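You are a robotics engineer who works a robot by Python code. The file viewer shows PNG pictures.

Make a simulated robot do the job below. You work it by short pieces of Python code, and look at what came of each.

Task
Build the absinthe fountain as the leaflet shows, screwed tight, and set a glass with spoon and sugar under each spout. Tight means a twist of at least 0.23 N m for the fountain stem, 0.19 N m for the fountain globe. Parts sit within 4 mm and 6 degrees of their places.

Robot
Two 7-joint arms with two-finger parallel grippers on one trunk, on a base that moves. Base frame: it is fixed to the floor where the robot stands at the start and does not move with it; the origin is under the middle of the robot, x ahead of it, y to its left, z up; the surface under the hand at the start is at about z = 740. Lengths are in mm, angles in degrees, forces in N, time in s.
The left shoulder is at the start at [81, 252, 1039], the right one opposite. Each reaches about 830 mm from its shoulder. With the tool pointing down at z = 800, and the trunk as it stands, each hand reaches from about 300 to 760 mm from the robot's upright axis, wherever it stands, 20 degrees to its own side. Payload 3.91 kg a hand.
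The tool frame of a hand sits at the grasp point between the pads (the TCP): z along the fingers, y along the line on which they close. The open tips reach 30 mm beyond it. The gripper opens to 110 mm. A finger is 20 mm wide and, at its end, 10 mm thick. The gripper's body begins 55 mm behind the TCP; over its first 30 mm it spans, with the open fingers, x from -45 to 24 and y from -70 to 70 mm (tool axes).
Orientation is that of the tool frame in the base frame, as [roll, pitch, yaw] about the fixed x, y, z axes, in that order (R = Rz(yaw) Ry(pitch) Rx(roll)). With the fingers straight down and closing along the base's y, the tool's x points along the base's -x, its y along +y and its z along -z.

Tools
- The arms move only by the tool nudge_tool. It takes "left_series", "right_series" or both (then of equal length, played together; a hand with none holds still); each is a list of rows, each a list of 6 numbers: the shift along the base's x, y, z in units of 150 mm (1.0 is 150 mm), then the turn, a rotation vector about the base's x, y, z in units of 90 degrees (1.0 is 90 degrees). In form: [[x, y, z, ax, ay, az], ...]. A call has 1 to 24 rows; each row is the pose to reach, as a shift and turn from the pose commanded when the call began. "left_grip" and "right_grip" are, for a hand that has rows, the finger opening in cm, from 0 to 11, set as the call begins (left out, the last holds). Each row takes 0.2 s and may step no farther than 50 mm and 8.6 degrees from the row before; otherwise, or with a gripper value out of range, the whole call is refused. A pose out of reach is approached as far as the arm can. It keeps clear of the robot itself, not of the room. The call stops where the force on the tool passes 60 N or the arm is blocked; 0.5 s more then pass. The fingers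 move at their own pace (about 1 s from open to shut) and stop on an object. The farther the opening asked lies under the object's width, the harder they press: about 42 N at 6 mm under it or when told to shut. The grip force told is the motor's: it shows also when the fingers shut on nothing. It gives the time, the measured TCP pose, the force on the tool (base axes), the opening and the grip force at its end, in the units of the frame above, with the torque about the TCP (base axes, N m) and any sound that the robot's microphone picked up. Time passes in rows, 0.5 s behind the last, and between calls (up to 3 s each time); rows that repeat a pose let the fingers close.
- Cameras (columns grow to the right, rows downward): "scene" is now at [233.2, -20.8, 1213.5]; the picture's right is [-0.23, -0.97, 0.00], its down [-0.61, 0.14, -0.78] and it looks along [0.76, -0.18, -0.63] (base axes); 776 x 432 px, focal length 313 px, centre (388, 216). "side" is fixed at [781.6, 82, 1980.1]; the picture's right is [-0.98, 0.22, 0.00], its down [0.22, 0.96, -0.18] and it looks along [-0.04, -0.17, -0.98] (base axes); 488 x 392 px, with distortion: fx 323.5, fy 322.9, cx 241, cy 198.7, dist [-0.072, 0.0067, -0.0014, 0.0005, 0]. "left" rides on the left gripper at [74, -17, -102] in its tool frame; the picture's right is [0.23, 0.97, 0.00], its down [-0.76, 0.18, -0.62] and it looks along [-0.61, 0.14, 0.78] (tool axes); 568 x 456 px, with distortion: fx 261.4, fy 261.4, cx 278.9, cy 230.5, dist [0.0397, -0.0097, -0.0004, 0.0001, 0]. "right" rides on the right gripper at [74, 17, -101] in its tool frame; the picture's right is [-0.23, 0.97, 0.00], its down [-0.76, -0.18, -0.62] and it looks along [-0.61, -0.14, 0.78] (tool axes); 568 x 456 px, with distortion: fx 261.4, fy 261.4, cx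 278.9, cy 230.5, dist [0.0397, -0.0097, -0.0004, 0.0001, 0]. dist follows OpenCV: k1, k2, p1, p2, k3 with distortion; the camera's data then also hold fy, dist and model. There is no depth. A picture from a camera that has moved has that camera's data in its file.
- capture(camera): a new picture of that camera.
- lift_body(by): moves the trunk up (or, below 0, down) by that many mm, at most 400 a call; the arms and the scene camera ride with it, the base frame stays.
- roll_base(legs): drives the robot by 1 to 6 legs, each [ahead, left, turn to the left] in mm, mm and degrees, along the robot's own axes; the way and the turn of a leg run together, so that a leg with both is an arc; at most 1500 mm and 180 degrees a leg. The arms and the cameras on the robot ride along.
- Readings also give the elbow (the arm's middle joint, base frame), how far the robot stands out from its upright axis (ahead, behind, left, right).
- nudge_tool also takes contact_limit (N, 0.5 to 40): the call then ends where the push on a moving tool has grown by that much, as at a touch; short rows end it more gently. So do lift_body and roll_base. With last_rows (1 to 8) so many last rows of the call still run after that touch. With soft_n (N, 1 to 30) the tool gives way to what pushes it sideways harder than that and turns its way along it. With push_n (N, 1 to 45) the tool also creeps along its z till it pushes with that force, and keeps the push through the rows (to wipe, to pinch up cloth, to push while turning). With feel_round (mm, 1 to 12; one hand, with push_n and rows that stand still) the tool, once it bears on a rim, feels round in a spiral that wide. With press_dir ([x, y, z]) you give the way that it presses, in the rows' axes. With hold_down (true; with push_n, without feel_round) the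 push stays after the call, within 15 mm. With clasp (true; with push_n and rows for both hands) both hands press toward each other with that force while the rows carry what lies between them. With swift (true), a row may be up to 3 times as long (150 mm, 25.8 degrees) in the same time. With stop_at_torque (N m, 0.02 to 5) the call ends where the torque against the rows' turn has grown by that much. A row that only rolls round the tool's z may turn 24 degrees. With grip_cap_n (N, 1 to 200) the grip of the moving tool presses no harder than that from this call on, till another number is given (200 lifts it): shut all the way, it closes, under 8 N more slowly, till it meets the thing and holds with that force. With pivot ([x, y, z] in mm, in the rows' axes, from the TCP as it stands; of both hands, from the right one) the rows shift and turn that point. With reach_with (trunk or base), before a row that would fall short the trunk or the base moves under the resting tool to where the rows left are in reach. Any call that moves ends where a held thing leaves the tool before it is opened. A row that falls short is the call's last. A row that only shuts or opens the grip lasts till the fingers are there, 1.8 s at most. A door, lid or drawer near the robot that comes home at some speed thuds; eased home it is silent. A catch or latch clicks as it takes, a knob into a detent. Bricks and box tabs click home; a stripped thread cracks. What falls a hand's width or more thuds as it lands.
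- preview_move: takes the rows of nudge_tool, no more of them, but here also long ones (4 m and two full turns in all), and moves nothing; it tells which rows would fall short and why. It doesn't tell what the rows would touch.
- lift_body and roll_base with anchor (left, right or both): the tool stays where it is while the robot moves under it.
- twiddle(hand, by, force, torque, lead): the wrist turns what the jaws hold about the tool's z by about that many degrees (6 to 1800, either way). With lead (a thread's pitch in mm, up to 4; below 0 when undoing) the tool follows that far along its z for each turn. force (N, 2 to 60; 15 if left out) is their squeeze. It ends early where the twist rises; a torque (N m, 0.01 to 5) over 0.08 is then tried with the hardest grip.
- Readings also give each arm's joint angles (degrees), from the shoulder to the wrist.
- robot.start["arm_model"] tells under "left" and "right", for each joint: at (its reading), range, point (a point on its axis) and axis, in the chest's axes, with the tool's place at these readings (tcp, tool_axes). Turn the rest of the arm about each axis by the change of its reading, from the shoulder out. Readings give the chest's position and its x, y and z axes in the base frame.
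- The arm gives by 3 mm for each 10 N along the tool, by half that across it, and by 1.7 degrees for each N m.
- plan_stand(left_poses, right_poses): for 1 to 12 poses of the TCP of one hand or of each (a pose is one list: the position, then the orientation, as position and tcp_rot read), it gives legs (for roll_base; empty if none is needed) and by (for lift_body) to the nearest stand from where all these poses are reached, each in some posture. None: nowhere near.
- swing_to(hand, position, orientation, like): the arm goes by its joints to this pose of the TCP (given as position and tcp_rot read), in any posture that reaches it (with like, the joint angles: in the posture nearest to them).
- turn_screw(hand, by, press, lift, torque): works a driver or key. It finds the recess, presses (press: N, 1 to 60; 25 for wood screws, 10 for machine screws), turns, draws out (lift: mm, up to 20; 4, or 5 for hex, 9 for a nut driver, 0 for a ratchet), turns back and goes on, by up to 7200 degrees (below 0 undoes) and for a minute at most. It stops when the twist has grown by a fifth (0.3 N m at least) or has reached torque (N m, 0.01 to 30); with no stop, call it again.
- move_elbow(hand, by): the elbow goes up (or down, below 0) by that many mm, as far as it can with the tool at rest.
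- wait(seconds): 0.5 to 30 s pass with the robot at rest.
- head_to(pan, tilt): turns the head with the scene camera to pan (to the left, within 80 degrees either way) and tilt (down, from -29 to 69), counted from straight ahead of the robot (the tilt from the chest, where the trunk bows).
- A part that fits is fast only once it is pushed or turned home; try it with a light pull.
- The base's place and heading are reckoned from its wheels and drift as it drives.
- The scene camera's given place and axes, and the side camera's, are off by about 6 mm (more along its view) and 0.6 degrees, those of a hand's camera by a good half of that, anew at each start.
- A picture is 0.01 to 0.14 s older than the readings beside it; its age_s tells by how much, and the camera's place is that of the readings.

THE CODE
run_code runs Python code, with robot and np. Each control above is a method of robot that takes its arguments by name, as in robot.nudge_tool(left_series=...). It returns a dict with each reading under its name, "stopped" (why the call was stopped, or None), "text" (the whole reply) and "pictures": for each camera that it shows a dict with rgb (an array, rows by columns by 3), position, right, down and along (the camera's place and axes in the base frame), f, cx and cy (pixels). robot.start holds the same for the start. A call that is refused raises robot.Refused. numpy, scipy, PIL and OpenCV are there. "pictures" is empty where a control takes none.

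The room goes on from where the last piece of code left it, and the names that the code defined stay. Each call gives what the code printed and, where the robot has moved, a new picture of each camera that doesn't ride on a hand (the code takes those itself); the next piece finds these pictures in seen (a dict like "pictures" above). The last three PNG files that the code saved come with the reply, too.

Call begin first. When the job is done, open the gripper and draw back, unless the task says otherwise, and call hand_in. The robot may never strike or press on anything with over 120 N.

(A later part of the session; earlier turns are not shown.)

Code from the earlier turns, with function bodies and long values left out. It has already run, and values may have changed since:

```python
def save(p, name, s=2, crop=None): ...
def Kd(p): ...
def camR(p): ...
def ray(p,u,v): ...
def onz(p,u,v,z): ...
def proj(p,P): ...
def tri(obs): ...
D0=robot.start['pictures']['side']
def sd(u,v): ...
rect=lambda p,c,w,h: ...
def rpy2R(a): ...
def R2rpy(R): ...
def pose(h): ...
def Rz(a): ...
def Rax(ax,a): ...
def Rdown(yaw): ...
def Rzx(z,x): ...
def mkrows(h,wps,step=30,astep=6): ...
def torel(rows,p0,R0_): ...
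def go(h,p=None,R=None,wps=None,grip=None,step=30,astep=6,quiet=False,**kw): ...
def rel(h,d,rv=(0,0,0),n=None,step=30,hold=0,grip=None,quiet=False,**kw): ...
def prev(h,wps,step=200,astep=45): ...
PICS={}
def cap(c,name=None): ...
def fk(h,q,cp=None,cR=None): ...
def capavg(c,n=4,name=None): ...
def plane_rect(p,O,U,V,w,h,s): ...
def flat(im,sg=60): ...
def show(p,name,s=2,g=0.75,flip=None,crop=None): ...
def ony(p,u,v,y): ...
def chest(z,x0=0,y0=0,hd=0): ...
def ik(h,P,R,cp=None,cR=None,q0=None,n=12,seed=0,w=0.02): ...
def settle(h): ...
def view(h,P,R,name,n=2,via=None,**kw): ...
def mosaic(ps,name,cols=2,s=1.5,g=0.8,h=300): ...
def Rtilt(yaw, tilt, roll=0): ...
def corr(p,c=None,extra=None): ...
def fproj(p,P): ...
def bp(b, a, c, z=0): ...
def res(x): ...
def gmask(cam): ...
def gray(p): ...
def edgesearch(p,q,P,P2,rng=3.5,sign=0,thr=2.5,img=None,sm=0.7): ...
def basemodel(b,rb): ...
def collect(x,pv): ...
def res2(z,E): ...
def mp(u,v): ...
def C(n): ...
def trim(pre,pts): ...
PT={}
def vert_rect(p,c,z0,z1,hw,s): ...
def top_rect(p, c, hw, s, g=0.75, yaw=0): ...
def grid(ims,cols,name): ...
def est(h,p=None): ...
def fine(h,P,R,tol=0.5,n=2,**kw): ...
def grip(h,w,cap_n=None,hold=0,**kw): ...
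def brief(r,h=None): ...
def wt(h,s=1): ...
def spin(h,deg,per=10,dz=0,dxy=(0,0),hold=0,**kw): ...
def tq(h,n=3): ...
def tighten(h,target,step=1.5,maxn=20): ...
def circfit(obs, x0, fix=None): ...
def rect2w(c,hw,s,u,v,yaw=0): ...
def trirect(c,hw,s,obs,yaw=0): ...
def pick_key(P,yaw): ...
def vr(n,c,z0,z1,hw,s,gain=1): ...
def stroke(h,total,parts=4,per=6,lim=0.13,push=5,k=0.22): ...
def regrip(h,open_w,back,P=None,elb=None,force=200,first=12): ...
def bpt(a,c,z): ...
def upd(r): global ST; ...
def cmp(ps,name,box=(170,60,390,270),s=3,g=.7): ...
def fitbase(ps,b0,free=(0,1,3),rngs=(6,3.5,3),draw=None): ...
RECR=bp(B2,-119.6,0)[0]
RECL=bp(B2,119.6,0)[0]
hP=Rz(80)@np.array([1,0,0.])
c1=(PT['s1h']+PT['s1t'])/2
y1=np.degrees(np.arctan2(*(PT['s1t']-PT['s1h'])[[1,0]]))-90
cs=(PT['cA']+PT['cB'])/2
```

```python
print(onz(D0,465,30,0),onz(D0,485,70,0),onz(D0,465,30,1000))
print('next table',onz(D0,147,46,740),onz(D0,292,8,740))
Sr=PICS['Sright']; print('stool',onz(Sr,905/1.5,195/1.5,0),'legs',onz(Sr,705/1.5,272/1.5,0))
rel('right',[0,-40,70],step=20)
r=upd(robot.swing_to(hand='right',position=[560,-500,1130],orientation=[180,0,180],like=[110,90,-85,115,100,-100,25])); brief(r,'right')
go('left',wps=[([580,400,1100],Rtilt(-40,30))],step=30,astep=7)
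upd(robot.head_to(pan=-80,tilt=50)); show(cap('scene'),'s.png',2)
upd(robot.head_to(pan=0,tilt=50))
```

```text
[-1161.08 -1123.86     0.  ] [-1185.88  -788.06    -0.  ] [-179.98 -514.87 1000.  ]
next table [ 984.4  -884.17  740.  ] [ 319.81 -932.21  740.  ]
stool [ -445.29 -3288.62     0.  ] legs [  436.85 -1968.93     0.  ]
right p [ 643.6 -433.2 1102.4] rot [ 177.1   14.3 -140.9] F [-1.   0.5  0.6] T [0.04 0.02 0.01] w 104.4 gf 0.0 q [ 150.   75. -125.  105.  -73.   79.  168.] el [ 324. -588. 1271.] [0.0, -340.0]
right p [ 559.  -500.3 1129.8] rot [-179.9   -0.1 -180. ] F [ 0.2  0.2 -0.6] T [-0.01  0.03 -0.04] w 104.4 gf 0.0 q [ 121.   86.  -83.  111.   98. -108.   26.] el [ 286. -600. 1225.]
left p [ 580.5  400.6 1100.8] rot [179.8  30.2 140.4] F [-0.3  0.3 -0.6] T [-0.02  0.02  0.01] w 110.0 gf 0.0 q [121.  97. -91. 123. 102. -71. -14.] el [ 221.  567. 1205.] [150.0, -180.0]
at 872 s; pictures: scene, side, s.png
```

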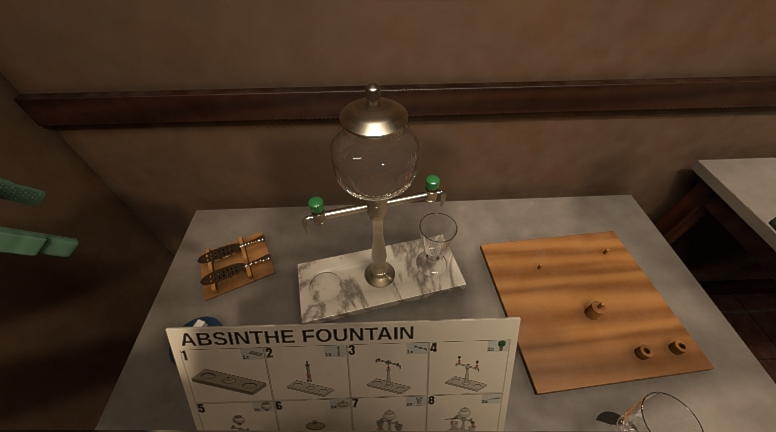

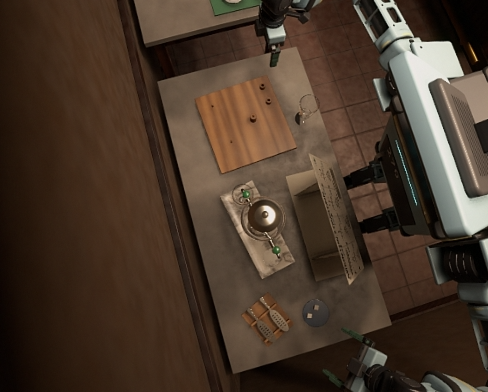

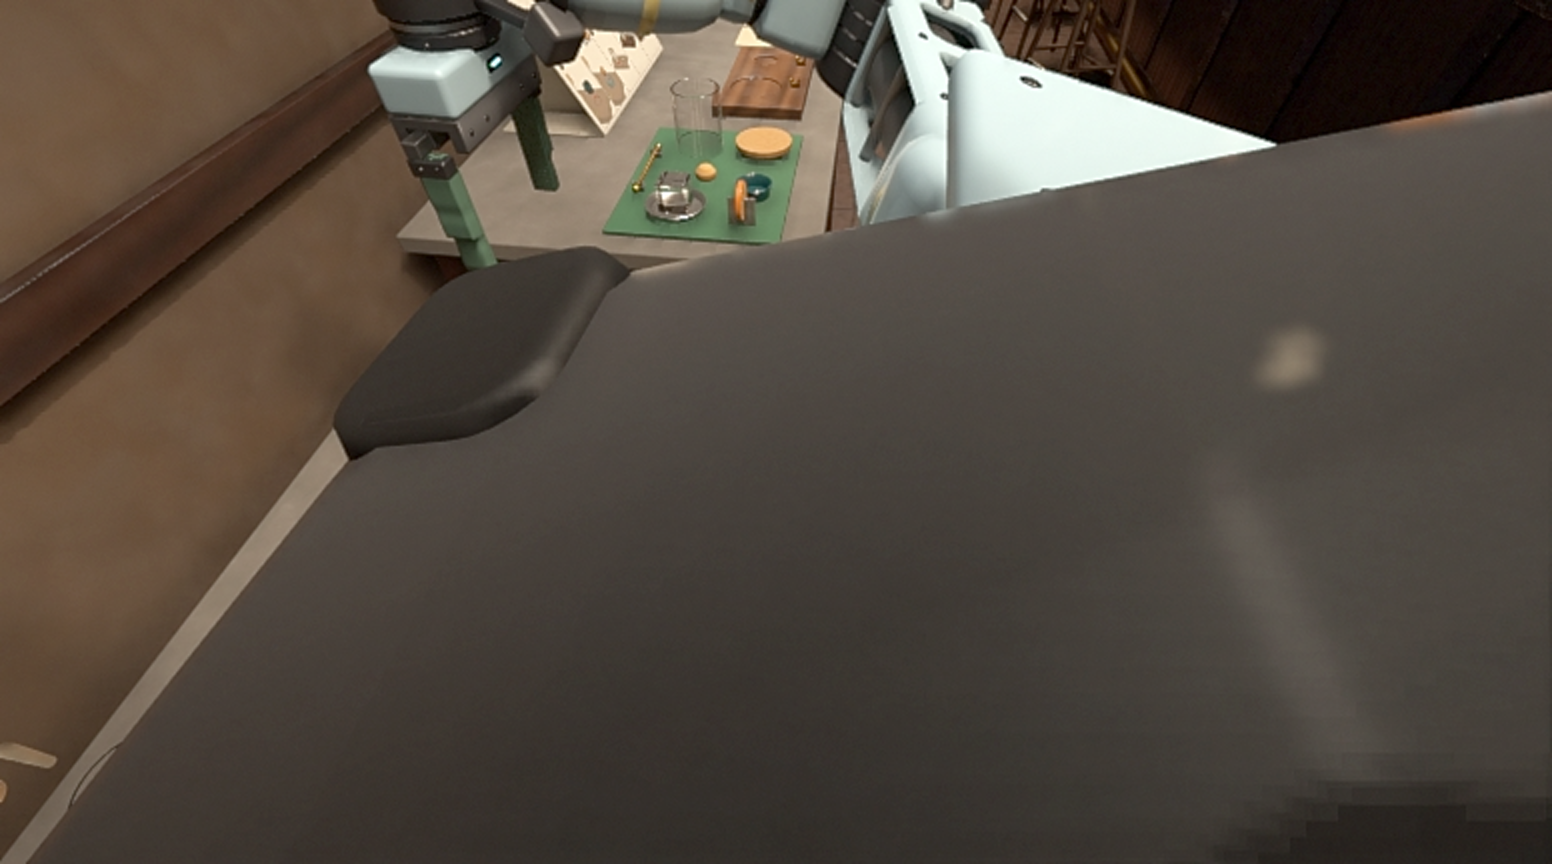

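```python
import inspect
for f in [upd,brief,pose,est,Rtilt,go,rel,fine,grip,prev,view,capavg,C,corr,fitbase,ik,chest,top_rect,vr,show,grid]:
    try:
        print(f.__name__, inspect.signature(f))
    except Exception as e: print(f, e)
r=robot.wait(seconds=0.5); upd(r); print(r['text'])
from PIL import Image
for c in ['scene','side']:
    p=robot.capture(camera=c)['pictures'][c]
    Image.fromarray(p['rgb']).resize((p['rgb'].shape[1]*2,p['rgb'].shape[0]*2),Image.LANCZOS).save(f'now_{c}.png')
```

```text
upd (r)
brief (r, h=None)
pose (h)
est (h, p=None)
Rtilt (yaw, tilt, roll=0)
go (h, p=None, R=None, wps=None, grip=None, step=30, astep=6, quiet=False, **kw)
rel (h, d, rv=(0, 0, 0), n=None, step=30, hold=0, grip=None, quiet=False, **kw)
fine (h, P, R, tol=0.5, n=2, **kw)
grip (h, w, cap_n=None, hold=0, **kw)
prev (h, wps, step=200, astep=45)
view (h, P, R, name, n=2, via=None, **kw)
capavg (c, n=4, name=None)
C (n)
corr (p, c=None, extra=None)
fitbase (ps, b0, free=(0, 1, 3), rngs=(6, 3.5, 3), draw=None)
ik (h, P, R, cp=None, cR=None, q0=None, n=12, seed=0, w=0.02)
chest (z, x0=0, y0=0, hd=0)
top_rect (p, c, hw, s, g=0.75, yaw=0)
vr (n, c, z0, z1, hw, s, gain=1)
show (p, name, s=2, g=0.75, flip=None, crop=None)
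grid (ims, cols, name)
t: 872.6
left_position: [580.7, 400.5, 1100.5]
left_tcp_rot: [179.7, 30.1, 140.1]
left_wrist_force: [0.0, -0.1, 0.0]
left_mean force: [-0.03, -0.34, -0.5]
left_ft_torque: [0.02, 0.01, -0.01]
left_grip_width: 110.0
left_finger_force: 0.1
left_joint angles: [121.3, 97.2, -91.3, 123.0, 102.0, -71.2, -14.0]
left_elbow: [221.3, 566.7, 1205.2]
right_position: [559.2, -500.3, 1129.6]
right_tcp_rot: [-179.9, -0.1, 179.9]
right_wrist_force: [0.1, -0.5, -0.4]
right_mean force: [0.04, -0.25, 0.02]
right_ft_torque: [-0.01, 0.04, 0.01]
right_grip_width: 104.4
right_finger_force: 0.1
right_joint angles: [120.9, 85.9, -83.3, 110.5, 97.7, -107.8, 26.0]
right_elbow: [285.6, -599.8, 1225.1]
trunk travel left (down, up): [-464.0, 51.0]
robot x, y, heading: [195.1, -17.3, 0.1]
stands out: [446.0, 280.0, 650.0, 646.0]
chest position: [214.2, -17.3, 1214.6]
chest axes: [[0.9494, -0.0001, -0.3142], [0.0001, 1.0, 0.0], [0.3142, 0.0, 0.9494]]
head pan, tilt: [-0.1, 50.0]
at 873 s; pictures: scene, side, now_scene.png, now_side.png
```

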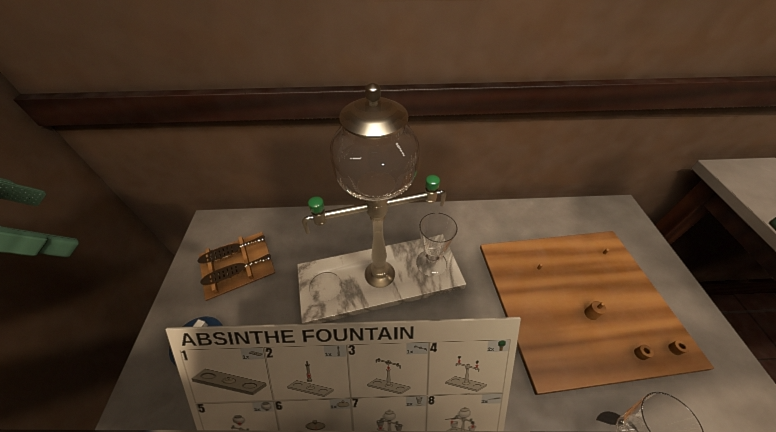

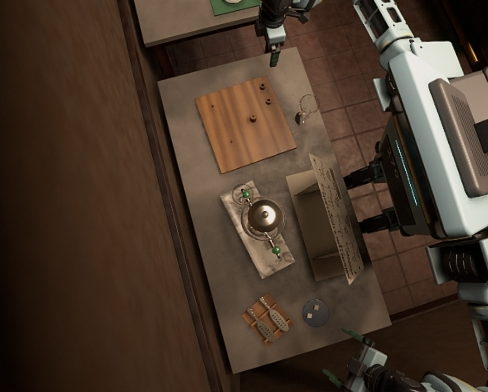

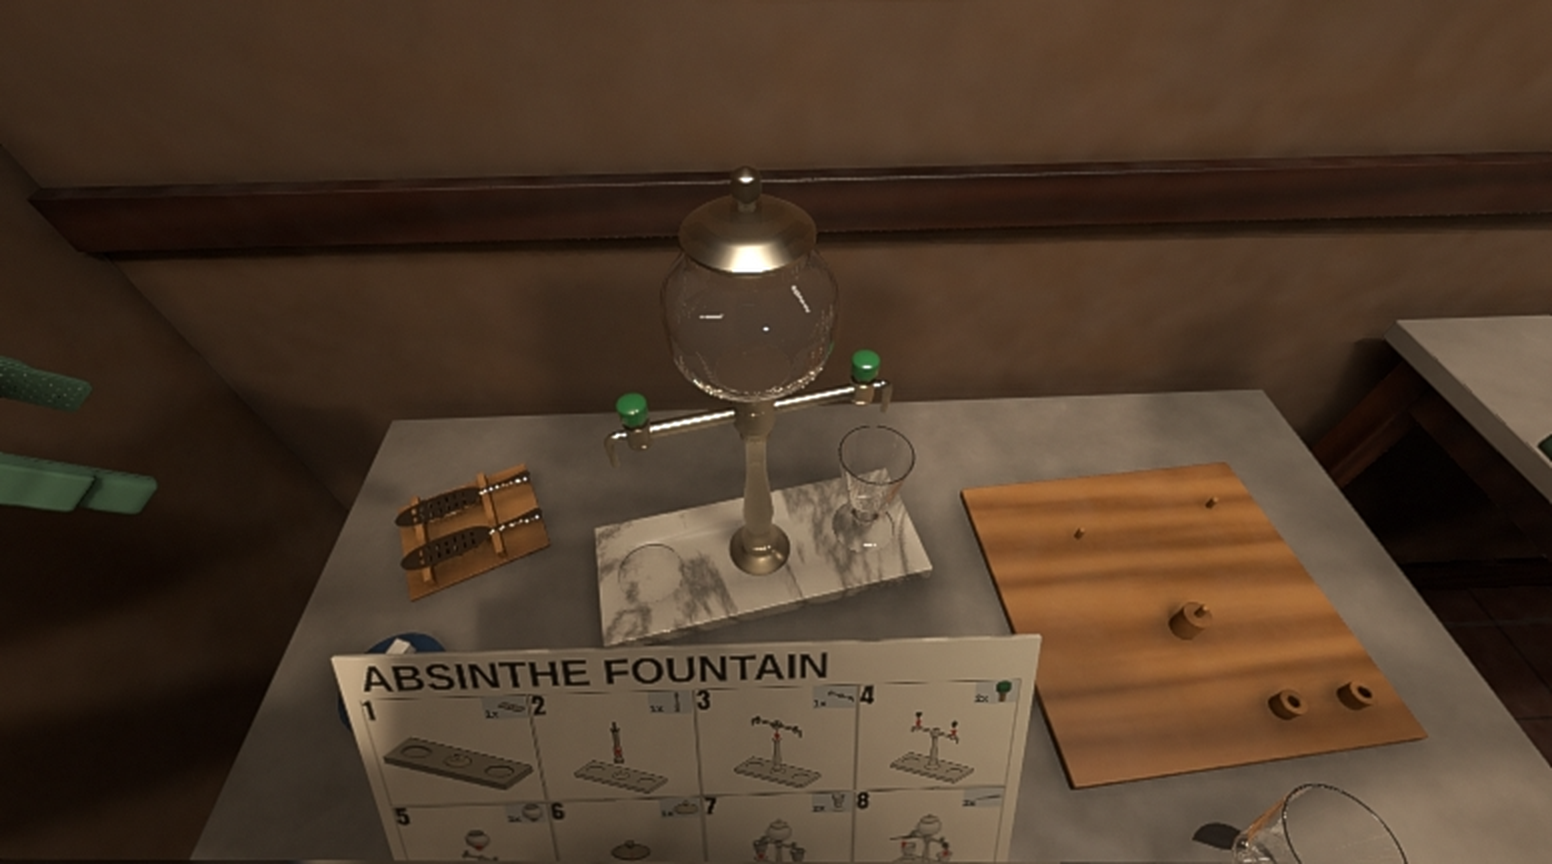

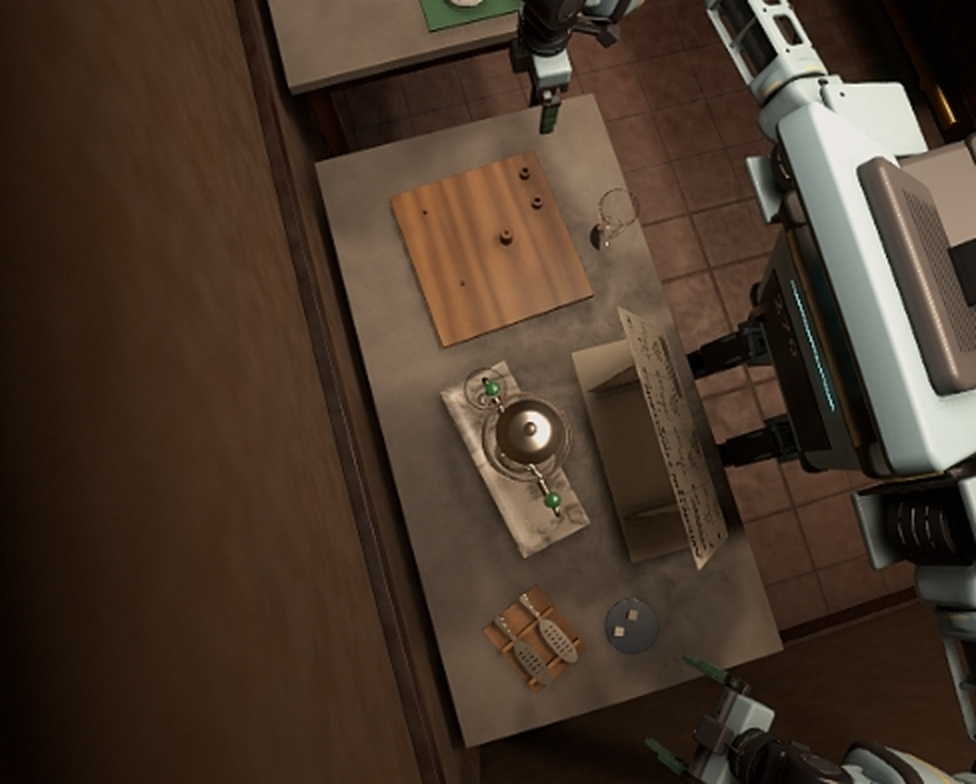

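```python
print(Rtilt(0,52).round(2))
print(robot.start['arm_model']['left'])
```

```text
[[-0.62 -0.    0.79]
 [ 0.    1.    0.  ]
 [-0.79  0.   -0.62]]
{'at': [122.41, 36.0, -64.15, 91.8, 89.78, -115.17, 55.54], 'range': [[-66.0, 170.0], [-23.0, 147.0], [-147.0, 147.0], [2.0, 144.0], [-164.0, 164.0], [-115.0, 115.0], [-172.0, 172.0]], 'point': [[20.0, 182.0, 0.0], [20.0, 252.0, 0.0], [88.2, 310.7, 43.3], [253.7, 425.8, 163.8], [293.2, 369.3, 240.1], [333.2, 213.5, 373.3], [363.6, 213.5, 327.5]], 'axis': [[0.0, -1.0, 0.0], [-0.5359, 0.0, 0.8443], [-0.683, -0.5878, -0.4336], [0.6987, -0.3528, -0.6224], [-0.1913, 0.7462, -0.6376], [-0.6867, -0.5659, -0.4562], [-0.5534, 0.0, 0.8329]], 'slides': [False, False, False, False, False, False, False], 'tcp': [438.3, 213.5, 215.1], 'tool_axes': [[-0.8329, -0.0002, -0.5534], [-0.0001, 1.0, -0.0001], [0.5534, 0.0, -0.8329]]}
at 873 s; pictures: none, as the robot has not moved
```

```python
np.set_printoptions(precision=1,suppress=True,linewidth=160)
def glassP(xy,hd,z=850,tilt=52):
    R=Rtilt(hd,tilt); return np.array([xy[0],xy[1],z])-11*R[:,2],R
print('place')
for cz in [1100,1202]:
    cp,cR=chest(cz,195,-17,0)
    for hd in [-40,-60,-80,-100]:
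        P,R=glassP(RECL,hd,867)
        o=ik('left',P,R,cp,cR,n=10)
        print(cz,hd,[(round(m),q.round(),e.round()) for m,q,e in o[:1]])
print('pick')
for st in [(-60,-400),(-60,-500),(0,-450),(50,-350),(100,-300)]:
    cp,cR=chest(1202,st[0],st[1],0)
    for hd in [0,-20,-45]:
        P,R=glassP((411,-393),hd)
        o=ik('left',P,R,cp,cR,n=10)
        print(st,hd,[(round(m),q.round(),e.round()) for m,q,e in o[:1]])
```

```text
place
1100 -40 [(8, array([  86.,   60.,  -75.,  136., -146.,   51., -134.]), array([434., 508., 992.]))]
1100 -60 [(16, array([ 127.,   60., -120.,  128., -121.,   19., -156.]), array([ 456.,  511., 1102.]))]
1100 -80 [(27, array([ 74.,  56., -53., 117., -84.,  53., 144.]), array([429., 497., 957.]))]
1100 -100 [(40, array([ 77.,  48., -51., 104., -71.,  71., 121.]), array([459., 468., 946.]))]
1202 -40 [(22, array([ 56.,  53., -66., 122.,  25., -41.,  36.]), array([ 387.,  483., 1021.]))]
1202 -60 [(30, array([ 33.,  36., -27., 114.,  62., -57., -27.]), array([335., 421., 933.]))]
1202 -80 [(41, array([ 52.,  46., -48., 103., -88.,  54., 129.]), array([394., 460., 998.]))]
1202 -100 [(54, array([ 75.,  46., -74.,  90., -62.,  59., 102.]), array([ 455.,  456., 1057.]))]
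pick
(-60, -400) 0 [(28, array([ 36.,   5., -54., 109., -26., -83.,  53.]), array([  97., -144.,  878.]))]
(-60, -400) -20 [(30, array([ 32.,  11., -48., 114., -10., -69.,  33.]), array([  82., -108.,  876.]))]
(-60, -400) -45 [(31, array([ 51.,  29., -62., 113.,  20., -52.,  27.]), array([157.,  -9., 941.]))]
(-60, -500) 0 [(24, array([ 21.,   7., -34., 120., -22., -73.,  34.]), array([  20., -222.,  863.]))]
(-60, -500) -20 [(22, array([ 40.,  35., -54., 122.,   1., -64.,  47.]), array([104., -77., 932.]))]
(-60, -500) -45 [(26, array([ 57.,  49., -69., 118.,  27., -39.,  32.]), array([ 145.,  -16., 1011.]))]
(0, -450) 0 [(21, array([ 13.,   2., -42., 123., -35., -75.,  37.]), array([  35., -206.,  861.]))]
(0, -450) -20 [(16, array([ 24.,  21., -47., 128., -11., -70.,  35.]), array([  91., -101.,  878.]))]
(0, -450) -45 [(18, array([ 40.,  39., -57., 126.,  17., -52.,  26.]), array([158.,  -9., 942.]))]
(50, -350) 0 [(22, array([  24.,   -1.,  -65.,  114.,  137.,   89., -125.]), array([ 134., -130.,  864.]))]
(50, -350) -20 [(22, array([ 23.,   7., -61., 122., -27., -77.,  40.]), array([133., -81., 863.]))]
(50, -350) -45 [(19, array([ 37.,  22., -66., 125.,   1., -64.,  31.]), array([207.,   3., 895.]))]
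(100, -300) 0 [(14, array([ 16.,  -9., -69., 109., -54., -88.,  56.]), array([ 136., -126.,  871.]))]
(100, -300) -20 [(22, array([ 15.,  -1., -65., 118., -39., -76.,  39.]), array([133., -81., 863.]))]
(100, -300) -45 [(20, array([ 32.,  13., -70., 124., -10., -69.,  31.]), array([226.,   2., 874.]))]
at 873 s; pictures: none, as the robot has not moved
```

```python
r=upd(robot.roll_base(legs=[[-255,0,0]])); print(r['stopped'], r['robot x, y, heading'])
r=upd(robot.head_to(pan=-65,tilt=35)); 
p=capavg('scene',2,'lookR'); show(p,'lookR.png',s=2)
```

```text
None [-61.1, -20.0, -0.2]
at 876 s; pictures: scene, side, lookR.png
```

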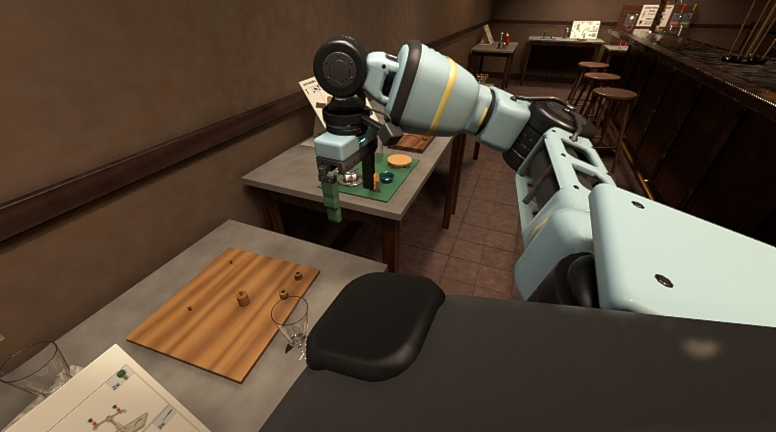

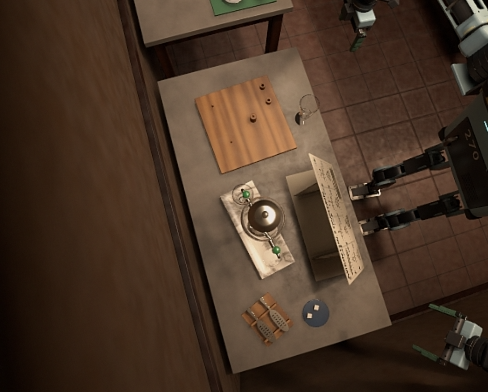

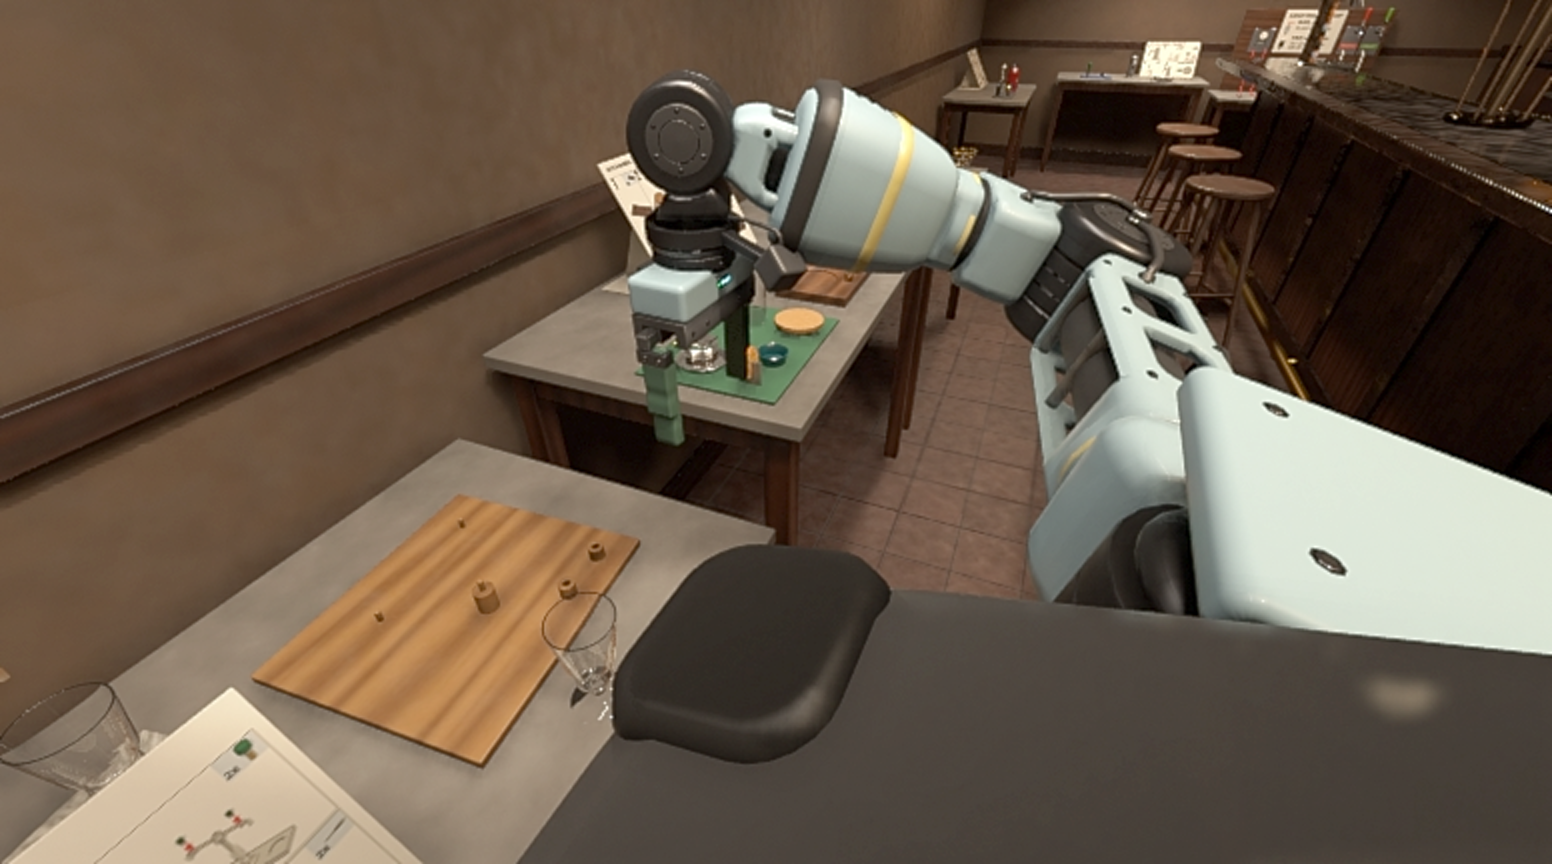

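```python
r=upd(robot.roll_base(legs=[[0,-420,0]])); print(r['stopped'], r['robot x, y, heading'])
r=upd(robot.head_to(pan=0,tilt=50)); brief(r,'left'); print(r['chest position'])
Pv=np.array([360,-380,1000.]); Rv=Rtilt(-20,30)
prev('left',[((330,-200,1090),Rv),(Pv,Rv)])
```

```text
None [-59.6, -428.2, 0.1]
left p [ 325.2  -13.  1100.6] rot [179.8  30.2 140.2] F [ 0.8 -0.4 -0.8] T [0. 0. 0.] w 110.0 gf 0.0 q [121.  97. -91. 123. 102. -71. -14.] el [ -34.  155. 1207.]
[-39.4, -431.5, 1214.2]
every row is in reach
at 882 s; pictures: scene, side
```

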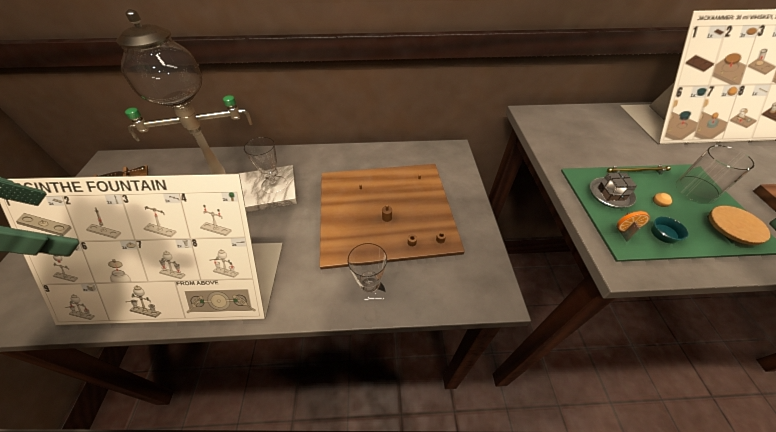

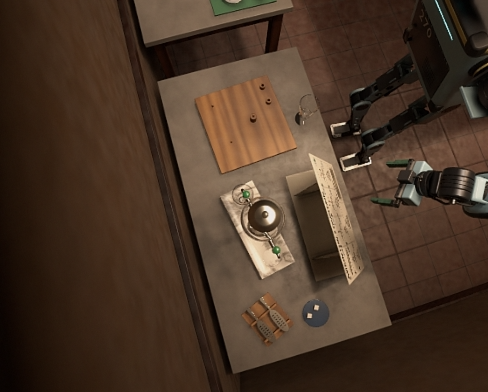

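```python
p1=view('left',Pv,Rv,'gb1',via=[((330,-200,1090),Rv)])
Rv2=Rtilt(-20,8); Pv2=np.array([440,-400,985.])
p2=view('left',Pv2,Rv2,'gb2')
def circ(c,r,z,n=72): 
    a=np.linspace(0,2*np.pi,n,endpoint=False); return np.c_[c[0]+r*np.cos(a),c[1]+r*np.sin(a),np.full(n,z)]
ims=[top_rect(C(n),(411,-393,874),60,5) for n in ['gb1','gb2']]
grid(ims,2,'gb_rim.png'); show(p1,'gb1.png'); show(p2,'gb2.png')
```

```text
left p [ 358.  -380.3  999.2] rot [179.7  30.  159.6] F [ 0.  -0.3  0.7] T [-0. -0. -0.] w 110.0 gf 0.1 q [108.  29. -98. 127.  54. -79.  83.] el [ 284.  -44. 1201.] [300.0, -130.0]
left p [ 442.5 -400.3  985.2] rot [180.    7.8 160. ] F [-0.9  0.1  0. ] T [-0.  0.  0.] w 110.0 gf 0.0 q [107.  18. -95.  92.  83. -80.  55.] el [ 307. -105. 1200.] [220.0, -120.0]
at 886 s; pictures: scene, side, gb_rim.png, gb1.png, gb2.png
```

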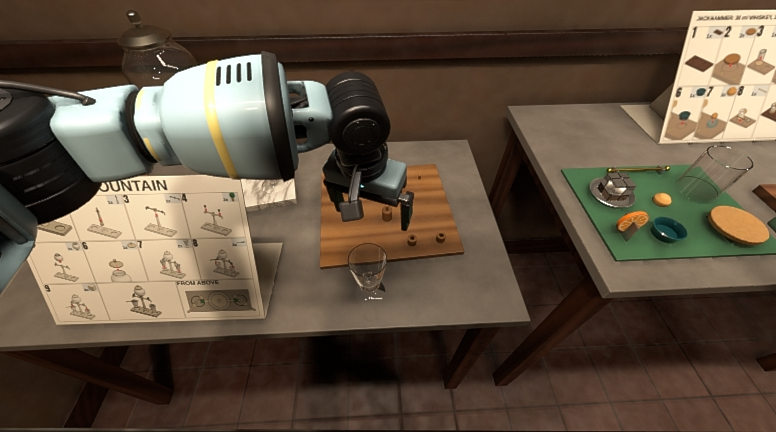

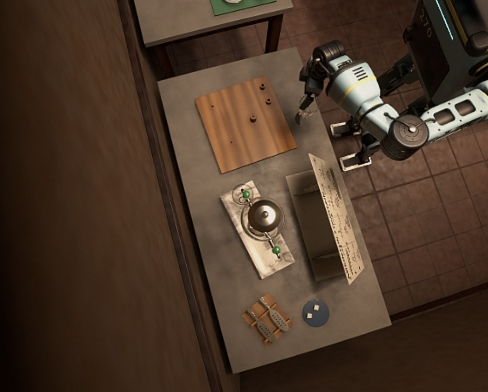

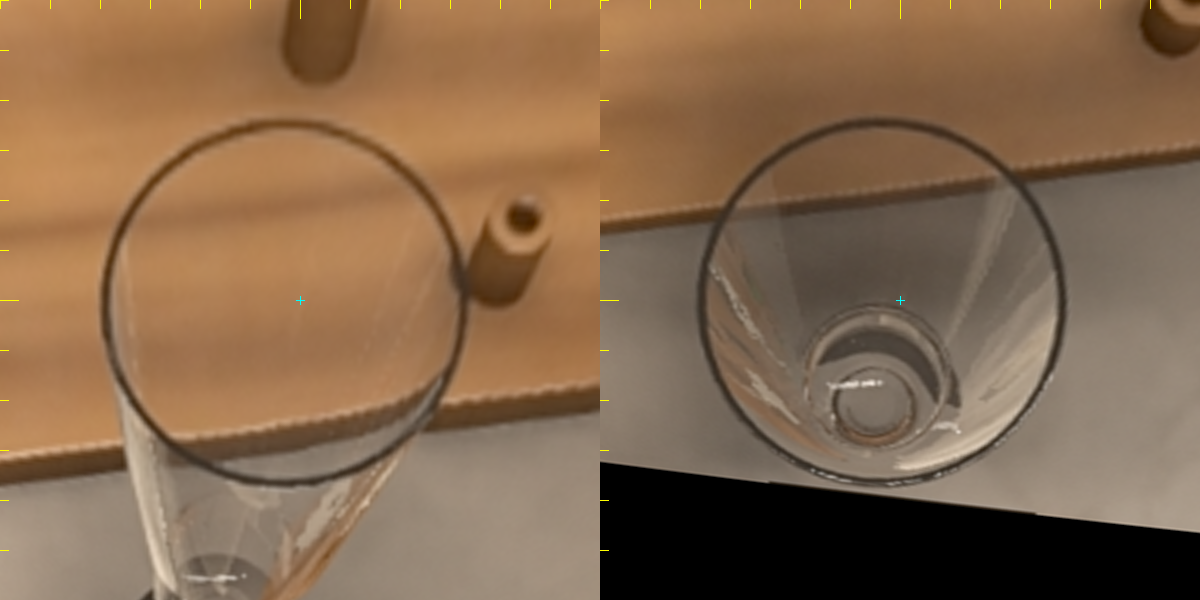

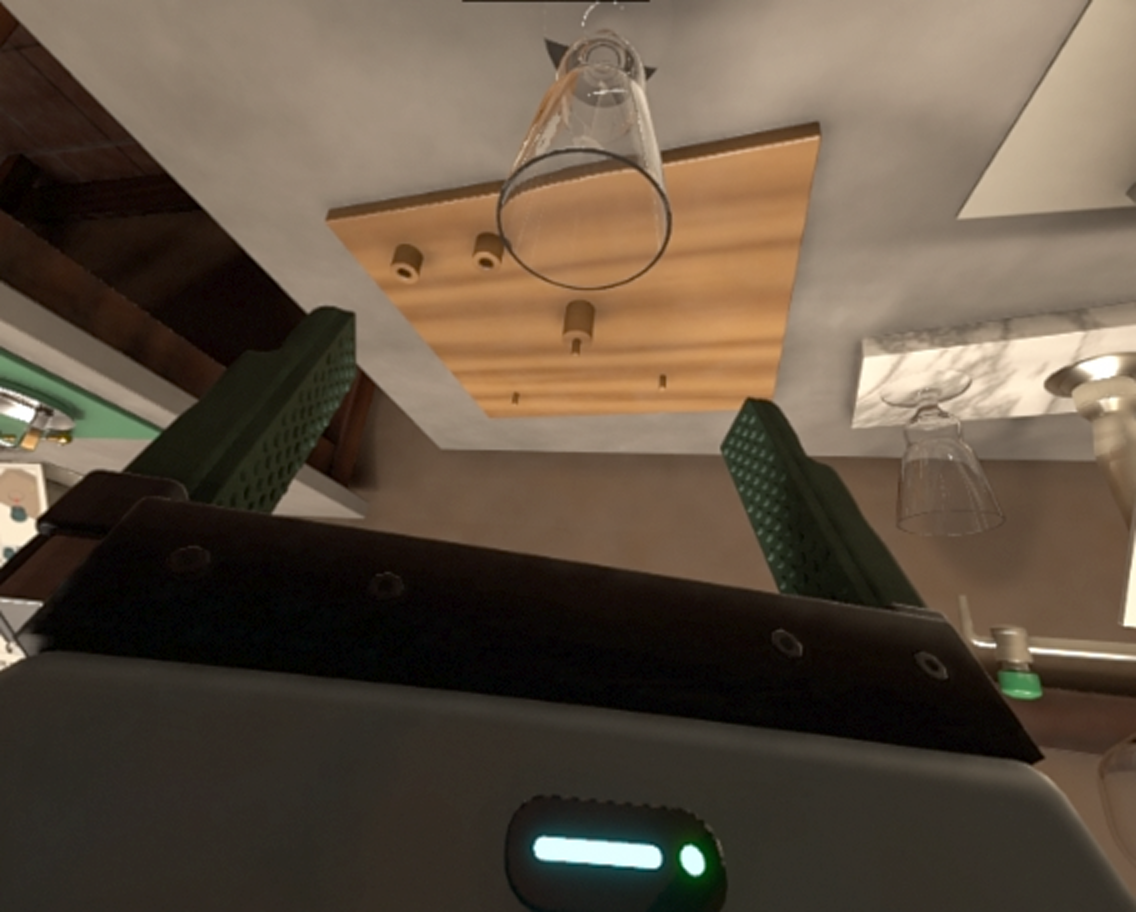

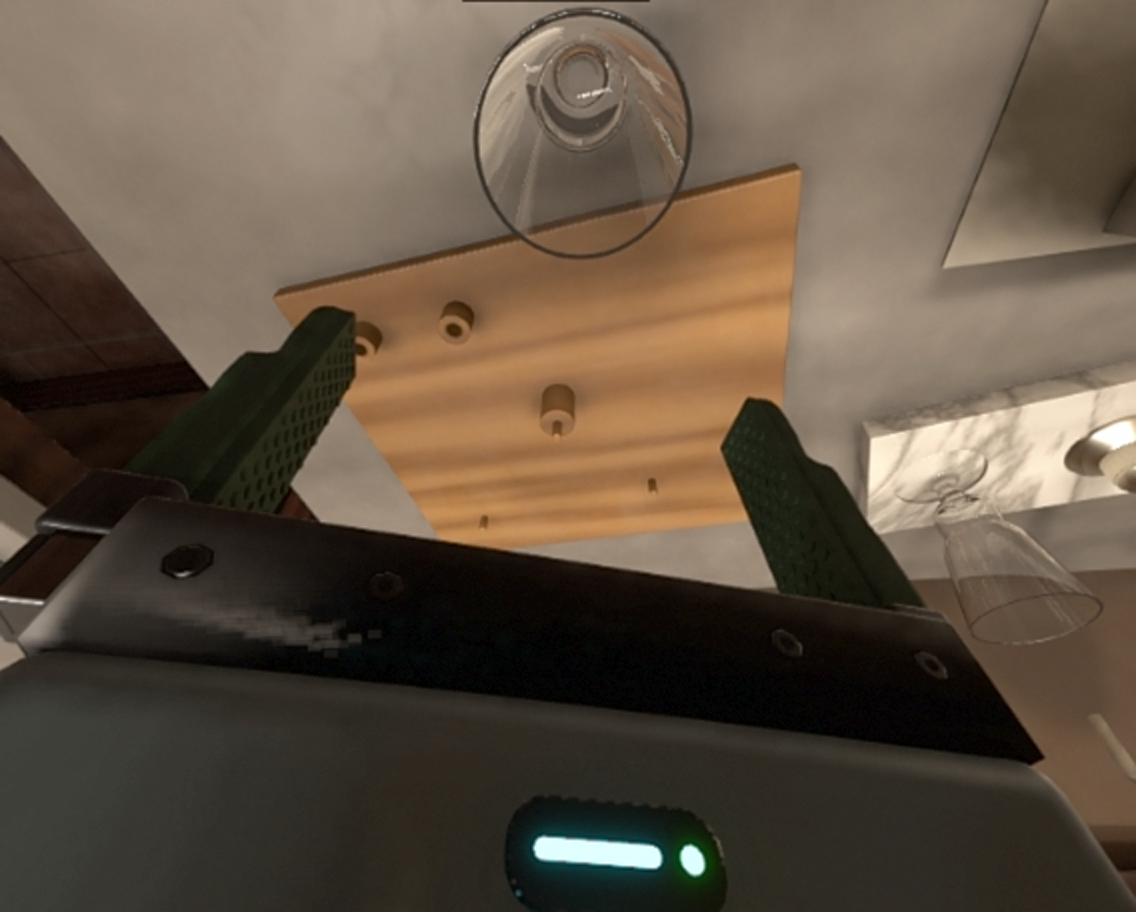

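```python
GB=np.array([410.6,-389.8]); HD=-20
Pg,Rg=glassP(GB,HD); hv=np.array([np.cos(np.radians(HD)),np.sin(np.radians(HD)),0])
Ppre=Pg-95*hv
r=prev('left',[(Ppre+[0,0,100],Rtilt(HD,35)),(Ppre,Rg),(Pg,Rg),(Pg+[0,0,200],Rg)])
p=view('left',Ppre,Rg,'gb3',via=[(Ppre+[0,0,110],Rtilt(HD,35))])
show(p,'gb3.png')
grid([vr('gb3',GB,730,890,60,4)],1,'gb3v.png')
```

```text
every row is in reach
left p [ 312.6 -354.   856.7] rot [-179.4   51.9  160.4] F [-1.  -0.3  0. ] T [-0. -0. -0.] w 110.0 gf 0.2 q [  86.   33. -120.  130.   -7.  -79.  103.] el [ 245.  -21. 1083.] [300.0, -160.0]
at 889 s; pictures: scene, side, gb3.png, gb3v.png
```

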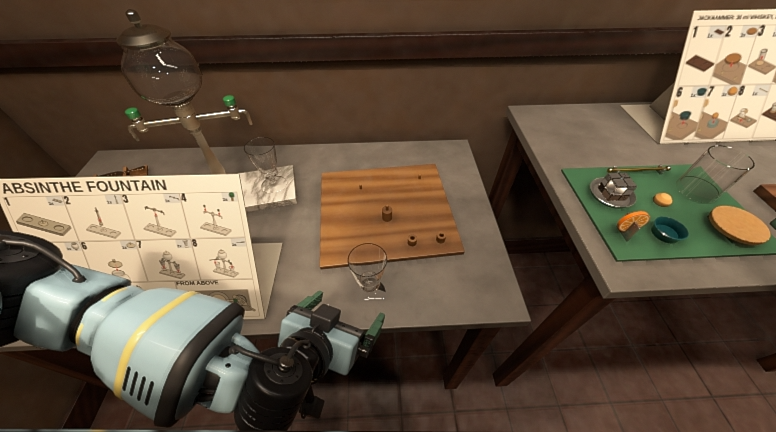

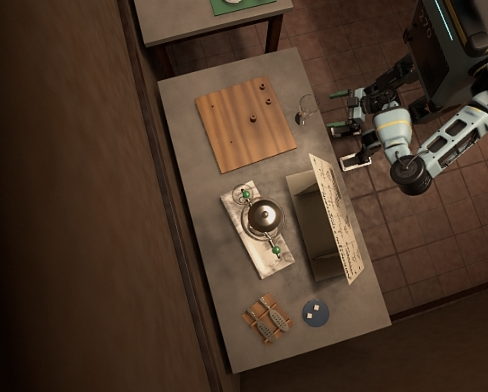

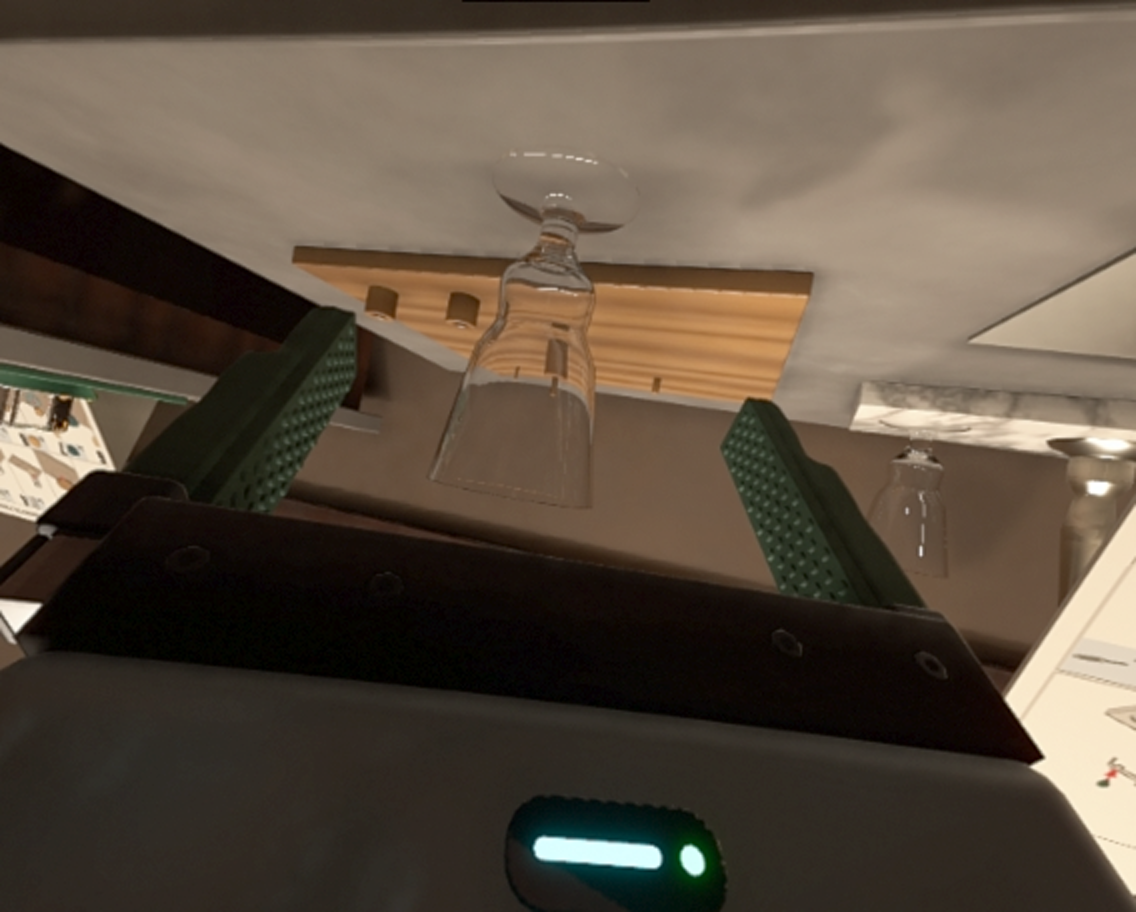

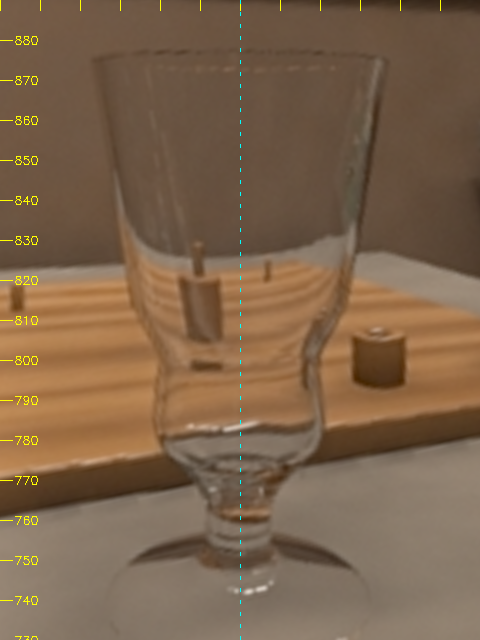

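```python
r=go('left',Pg,Rg,step=12,contact_limit=3)
fine('left',Pg,Rg)
p=capavg('left',2,'gb4'); show(p,'gb4.png')
grid([vr('gb4',GB,730,890,60,4)],1,'gb4v.png')
```

```text
left p [ 400.8 -385.9  857.6] rot [179.4  52.1 159.5] F [ 0.3 -0.3 -0.3] T [ 0.  -0.  -0.1] w 110.0 gf 0.0 q [  90.   27. -114.  114.    3.  -67.   99.] el [ 270.  -51. 1099.] [310.0, -160.0]
fine left [ 403.2 -388.6  856.5] err [ 0.7 -1.7 -0.3] [ 0.3 -0.3  0. ]
at 895 s; pictures: scene, side, gb4.png, gb4v.png
```

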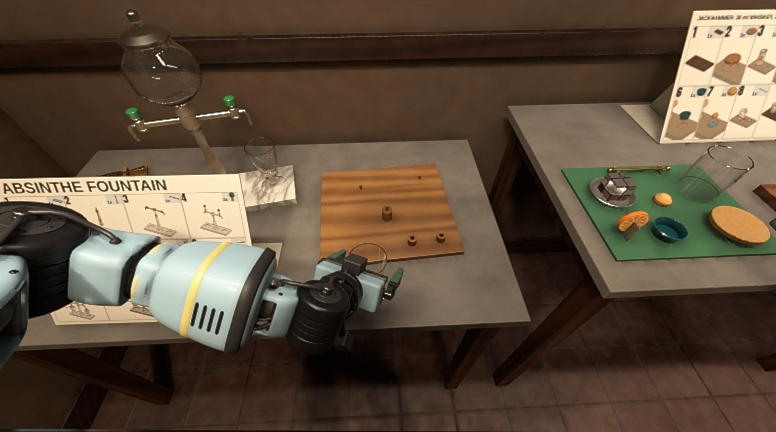

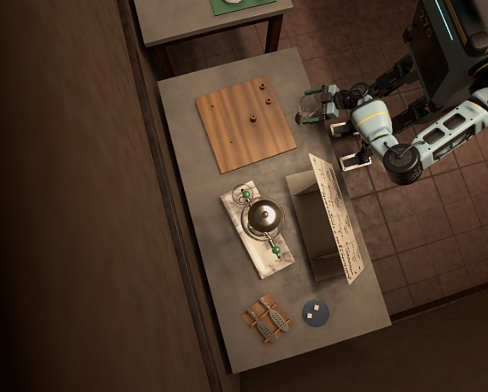

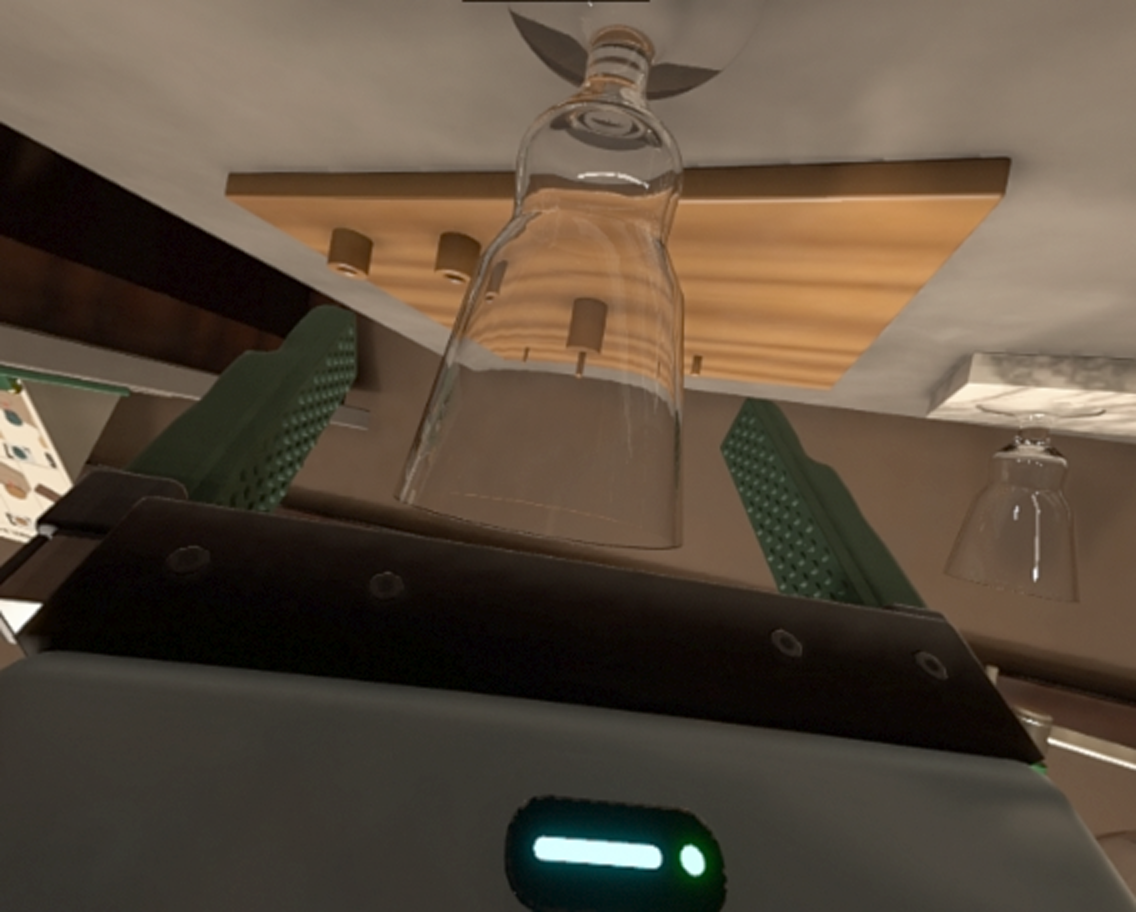

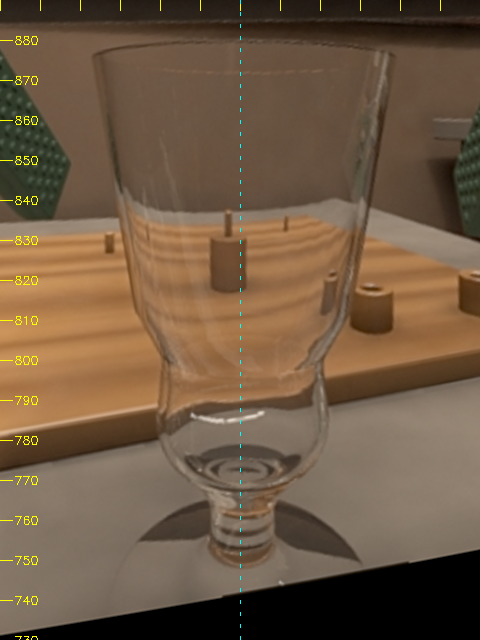

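```python
grip('left',78,5)
grip('left',58,5,hold=4)
grip('left',58,14,hold=3)
p=capavg('left',2,'gb5'); show(p,'gb5.png')
grid([vr('gb4',GB,730,890,60,4),vr('gb5',GB,730,890,60,4)],2,'gb5v.png')
Pt,Rt=est('left'); foot=np.r_[GB,740.]
FT=Rt.T@(foot-Pt); AXT=Rt.T@np.array([0,0,1.]); print(FT,AXT*100)
```

```text
left p [ 402.6 -388.3  857.7] rot [179.4  52.1 159.6] F [0.1 0.1 0.7] T [ 0.  0. -0.] w 79.0 gf 0.0 q [  90.   27. -114.  114.    3.  -67.   99.] el [ 268.  -53. 1099.] [310.0, -160.0]
left p [ 402.6 -388.2  857.7] rot [179.6  52.1 159.6] F [0.6 0.6 0.2] T [ 0.  0. -0.] w 70.2 gf 4.5 q [  90.   27. -114.  114.    3.  -67.   99.] el [ 268.  -53. 1099.] [310.0, -160.0]
left p [ 402.6 -388.2  857.7] rot [179.6  52.1 159.6] F [ 0.5 -0.2  0.9] T [-0.  0. -0.] w 70.1 gf 11.5 q [  90.   27. -114.  114.    3.  -67.   99.] el [ 268.  -53. 1099.] [310.0, -160.0]
[87.5 -0.1 77.8] [-78.9   0.5 -61.4]
at 900 s; pictures: scene, side, gb5.png, gb5v.png
```

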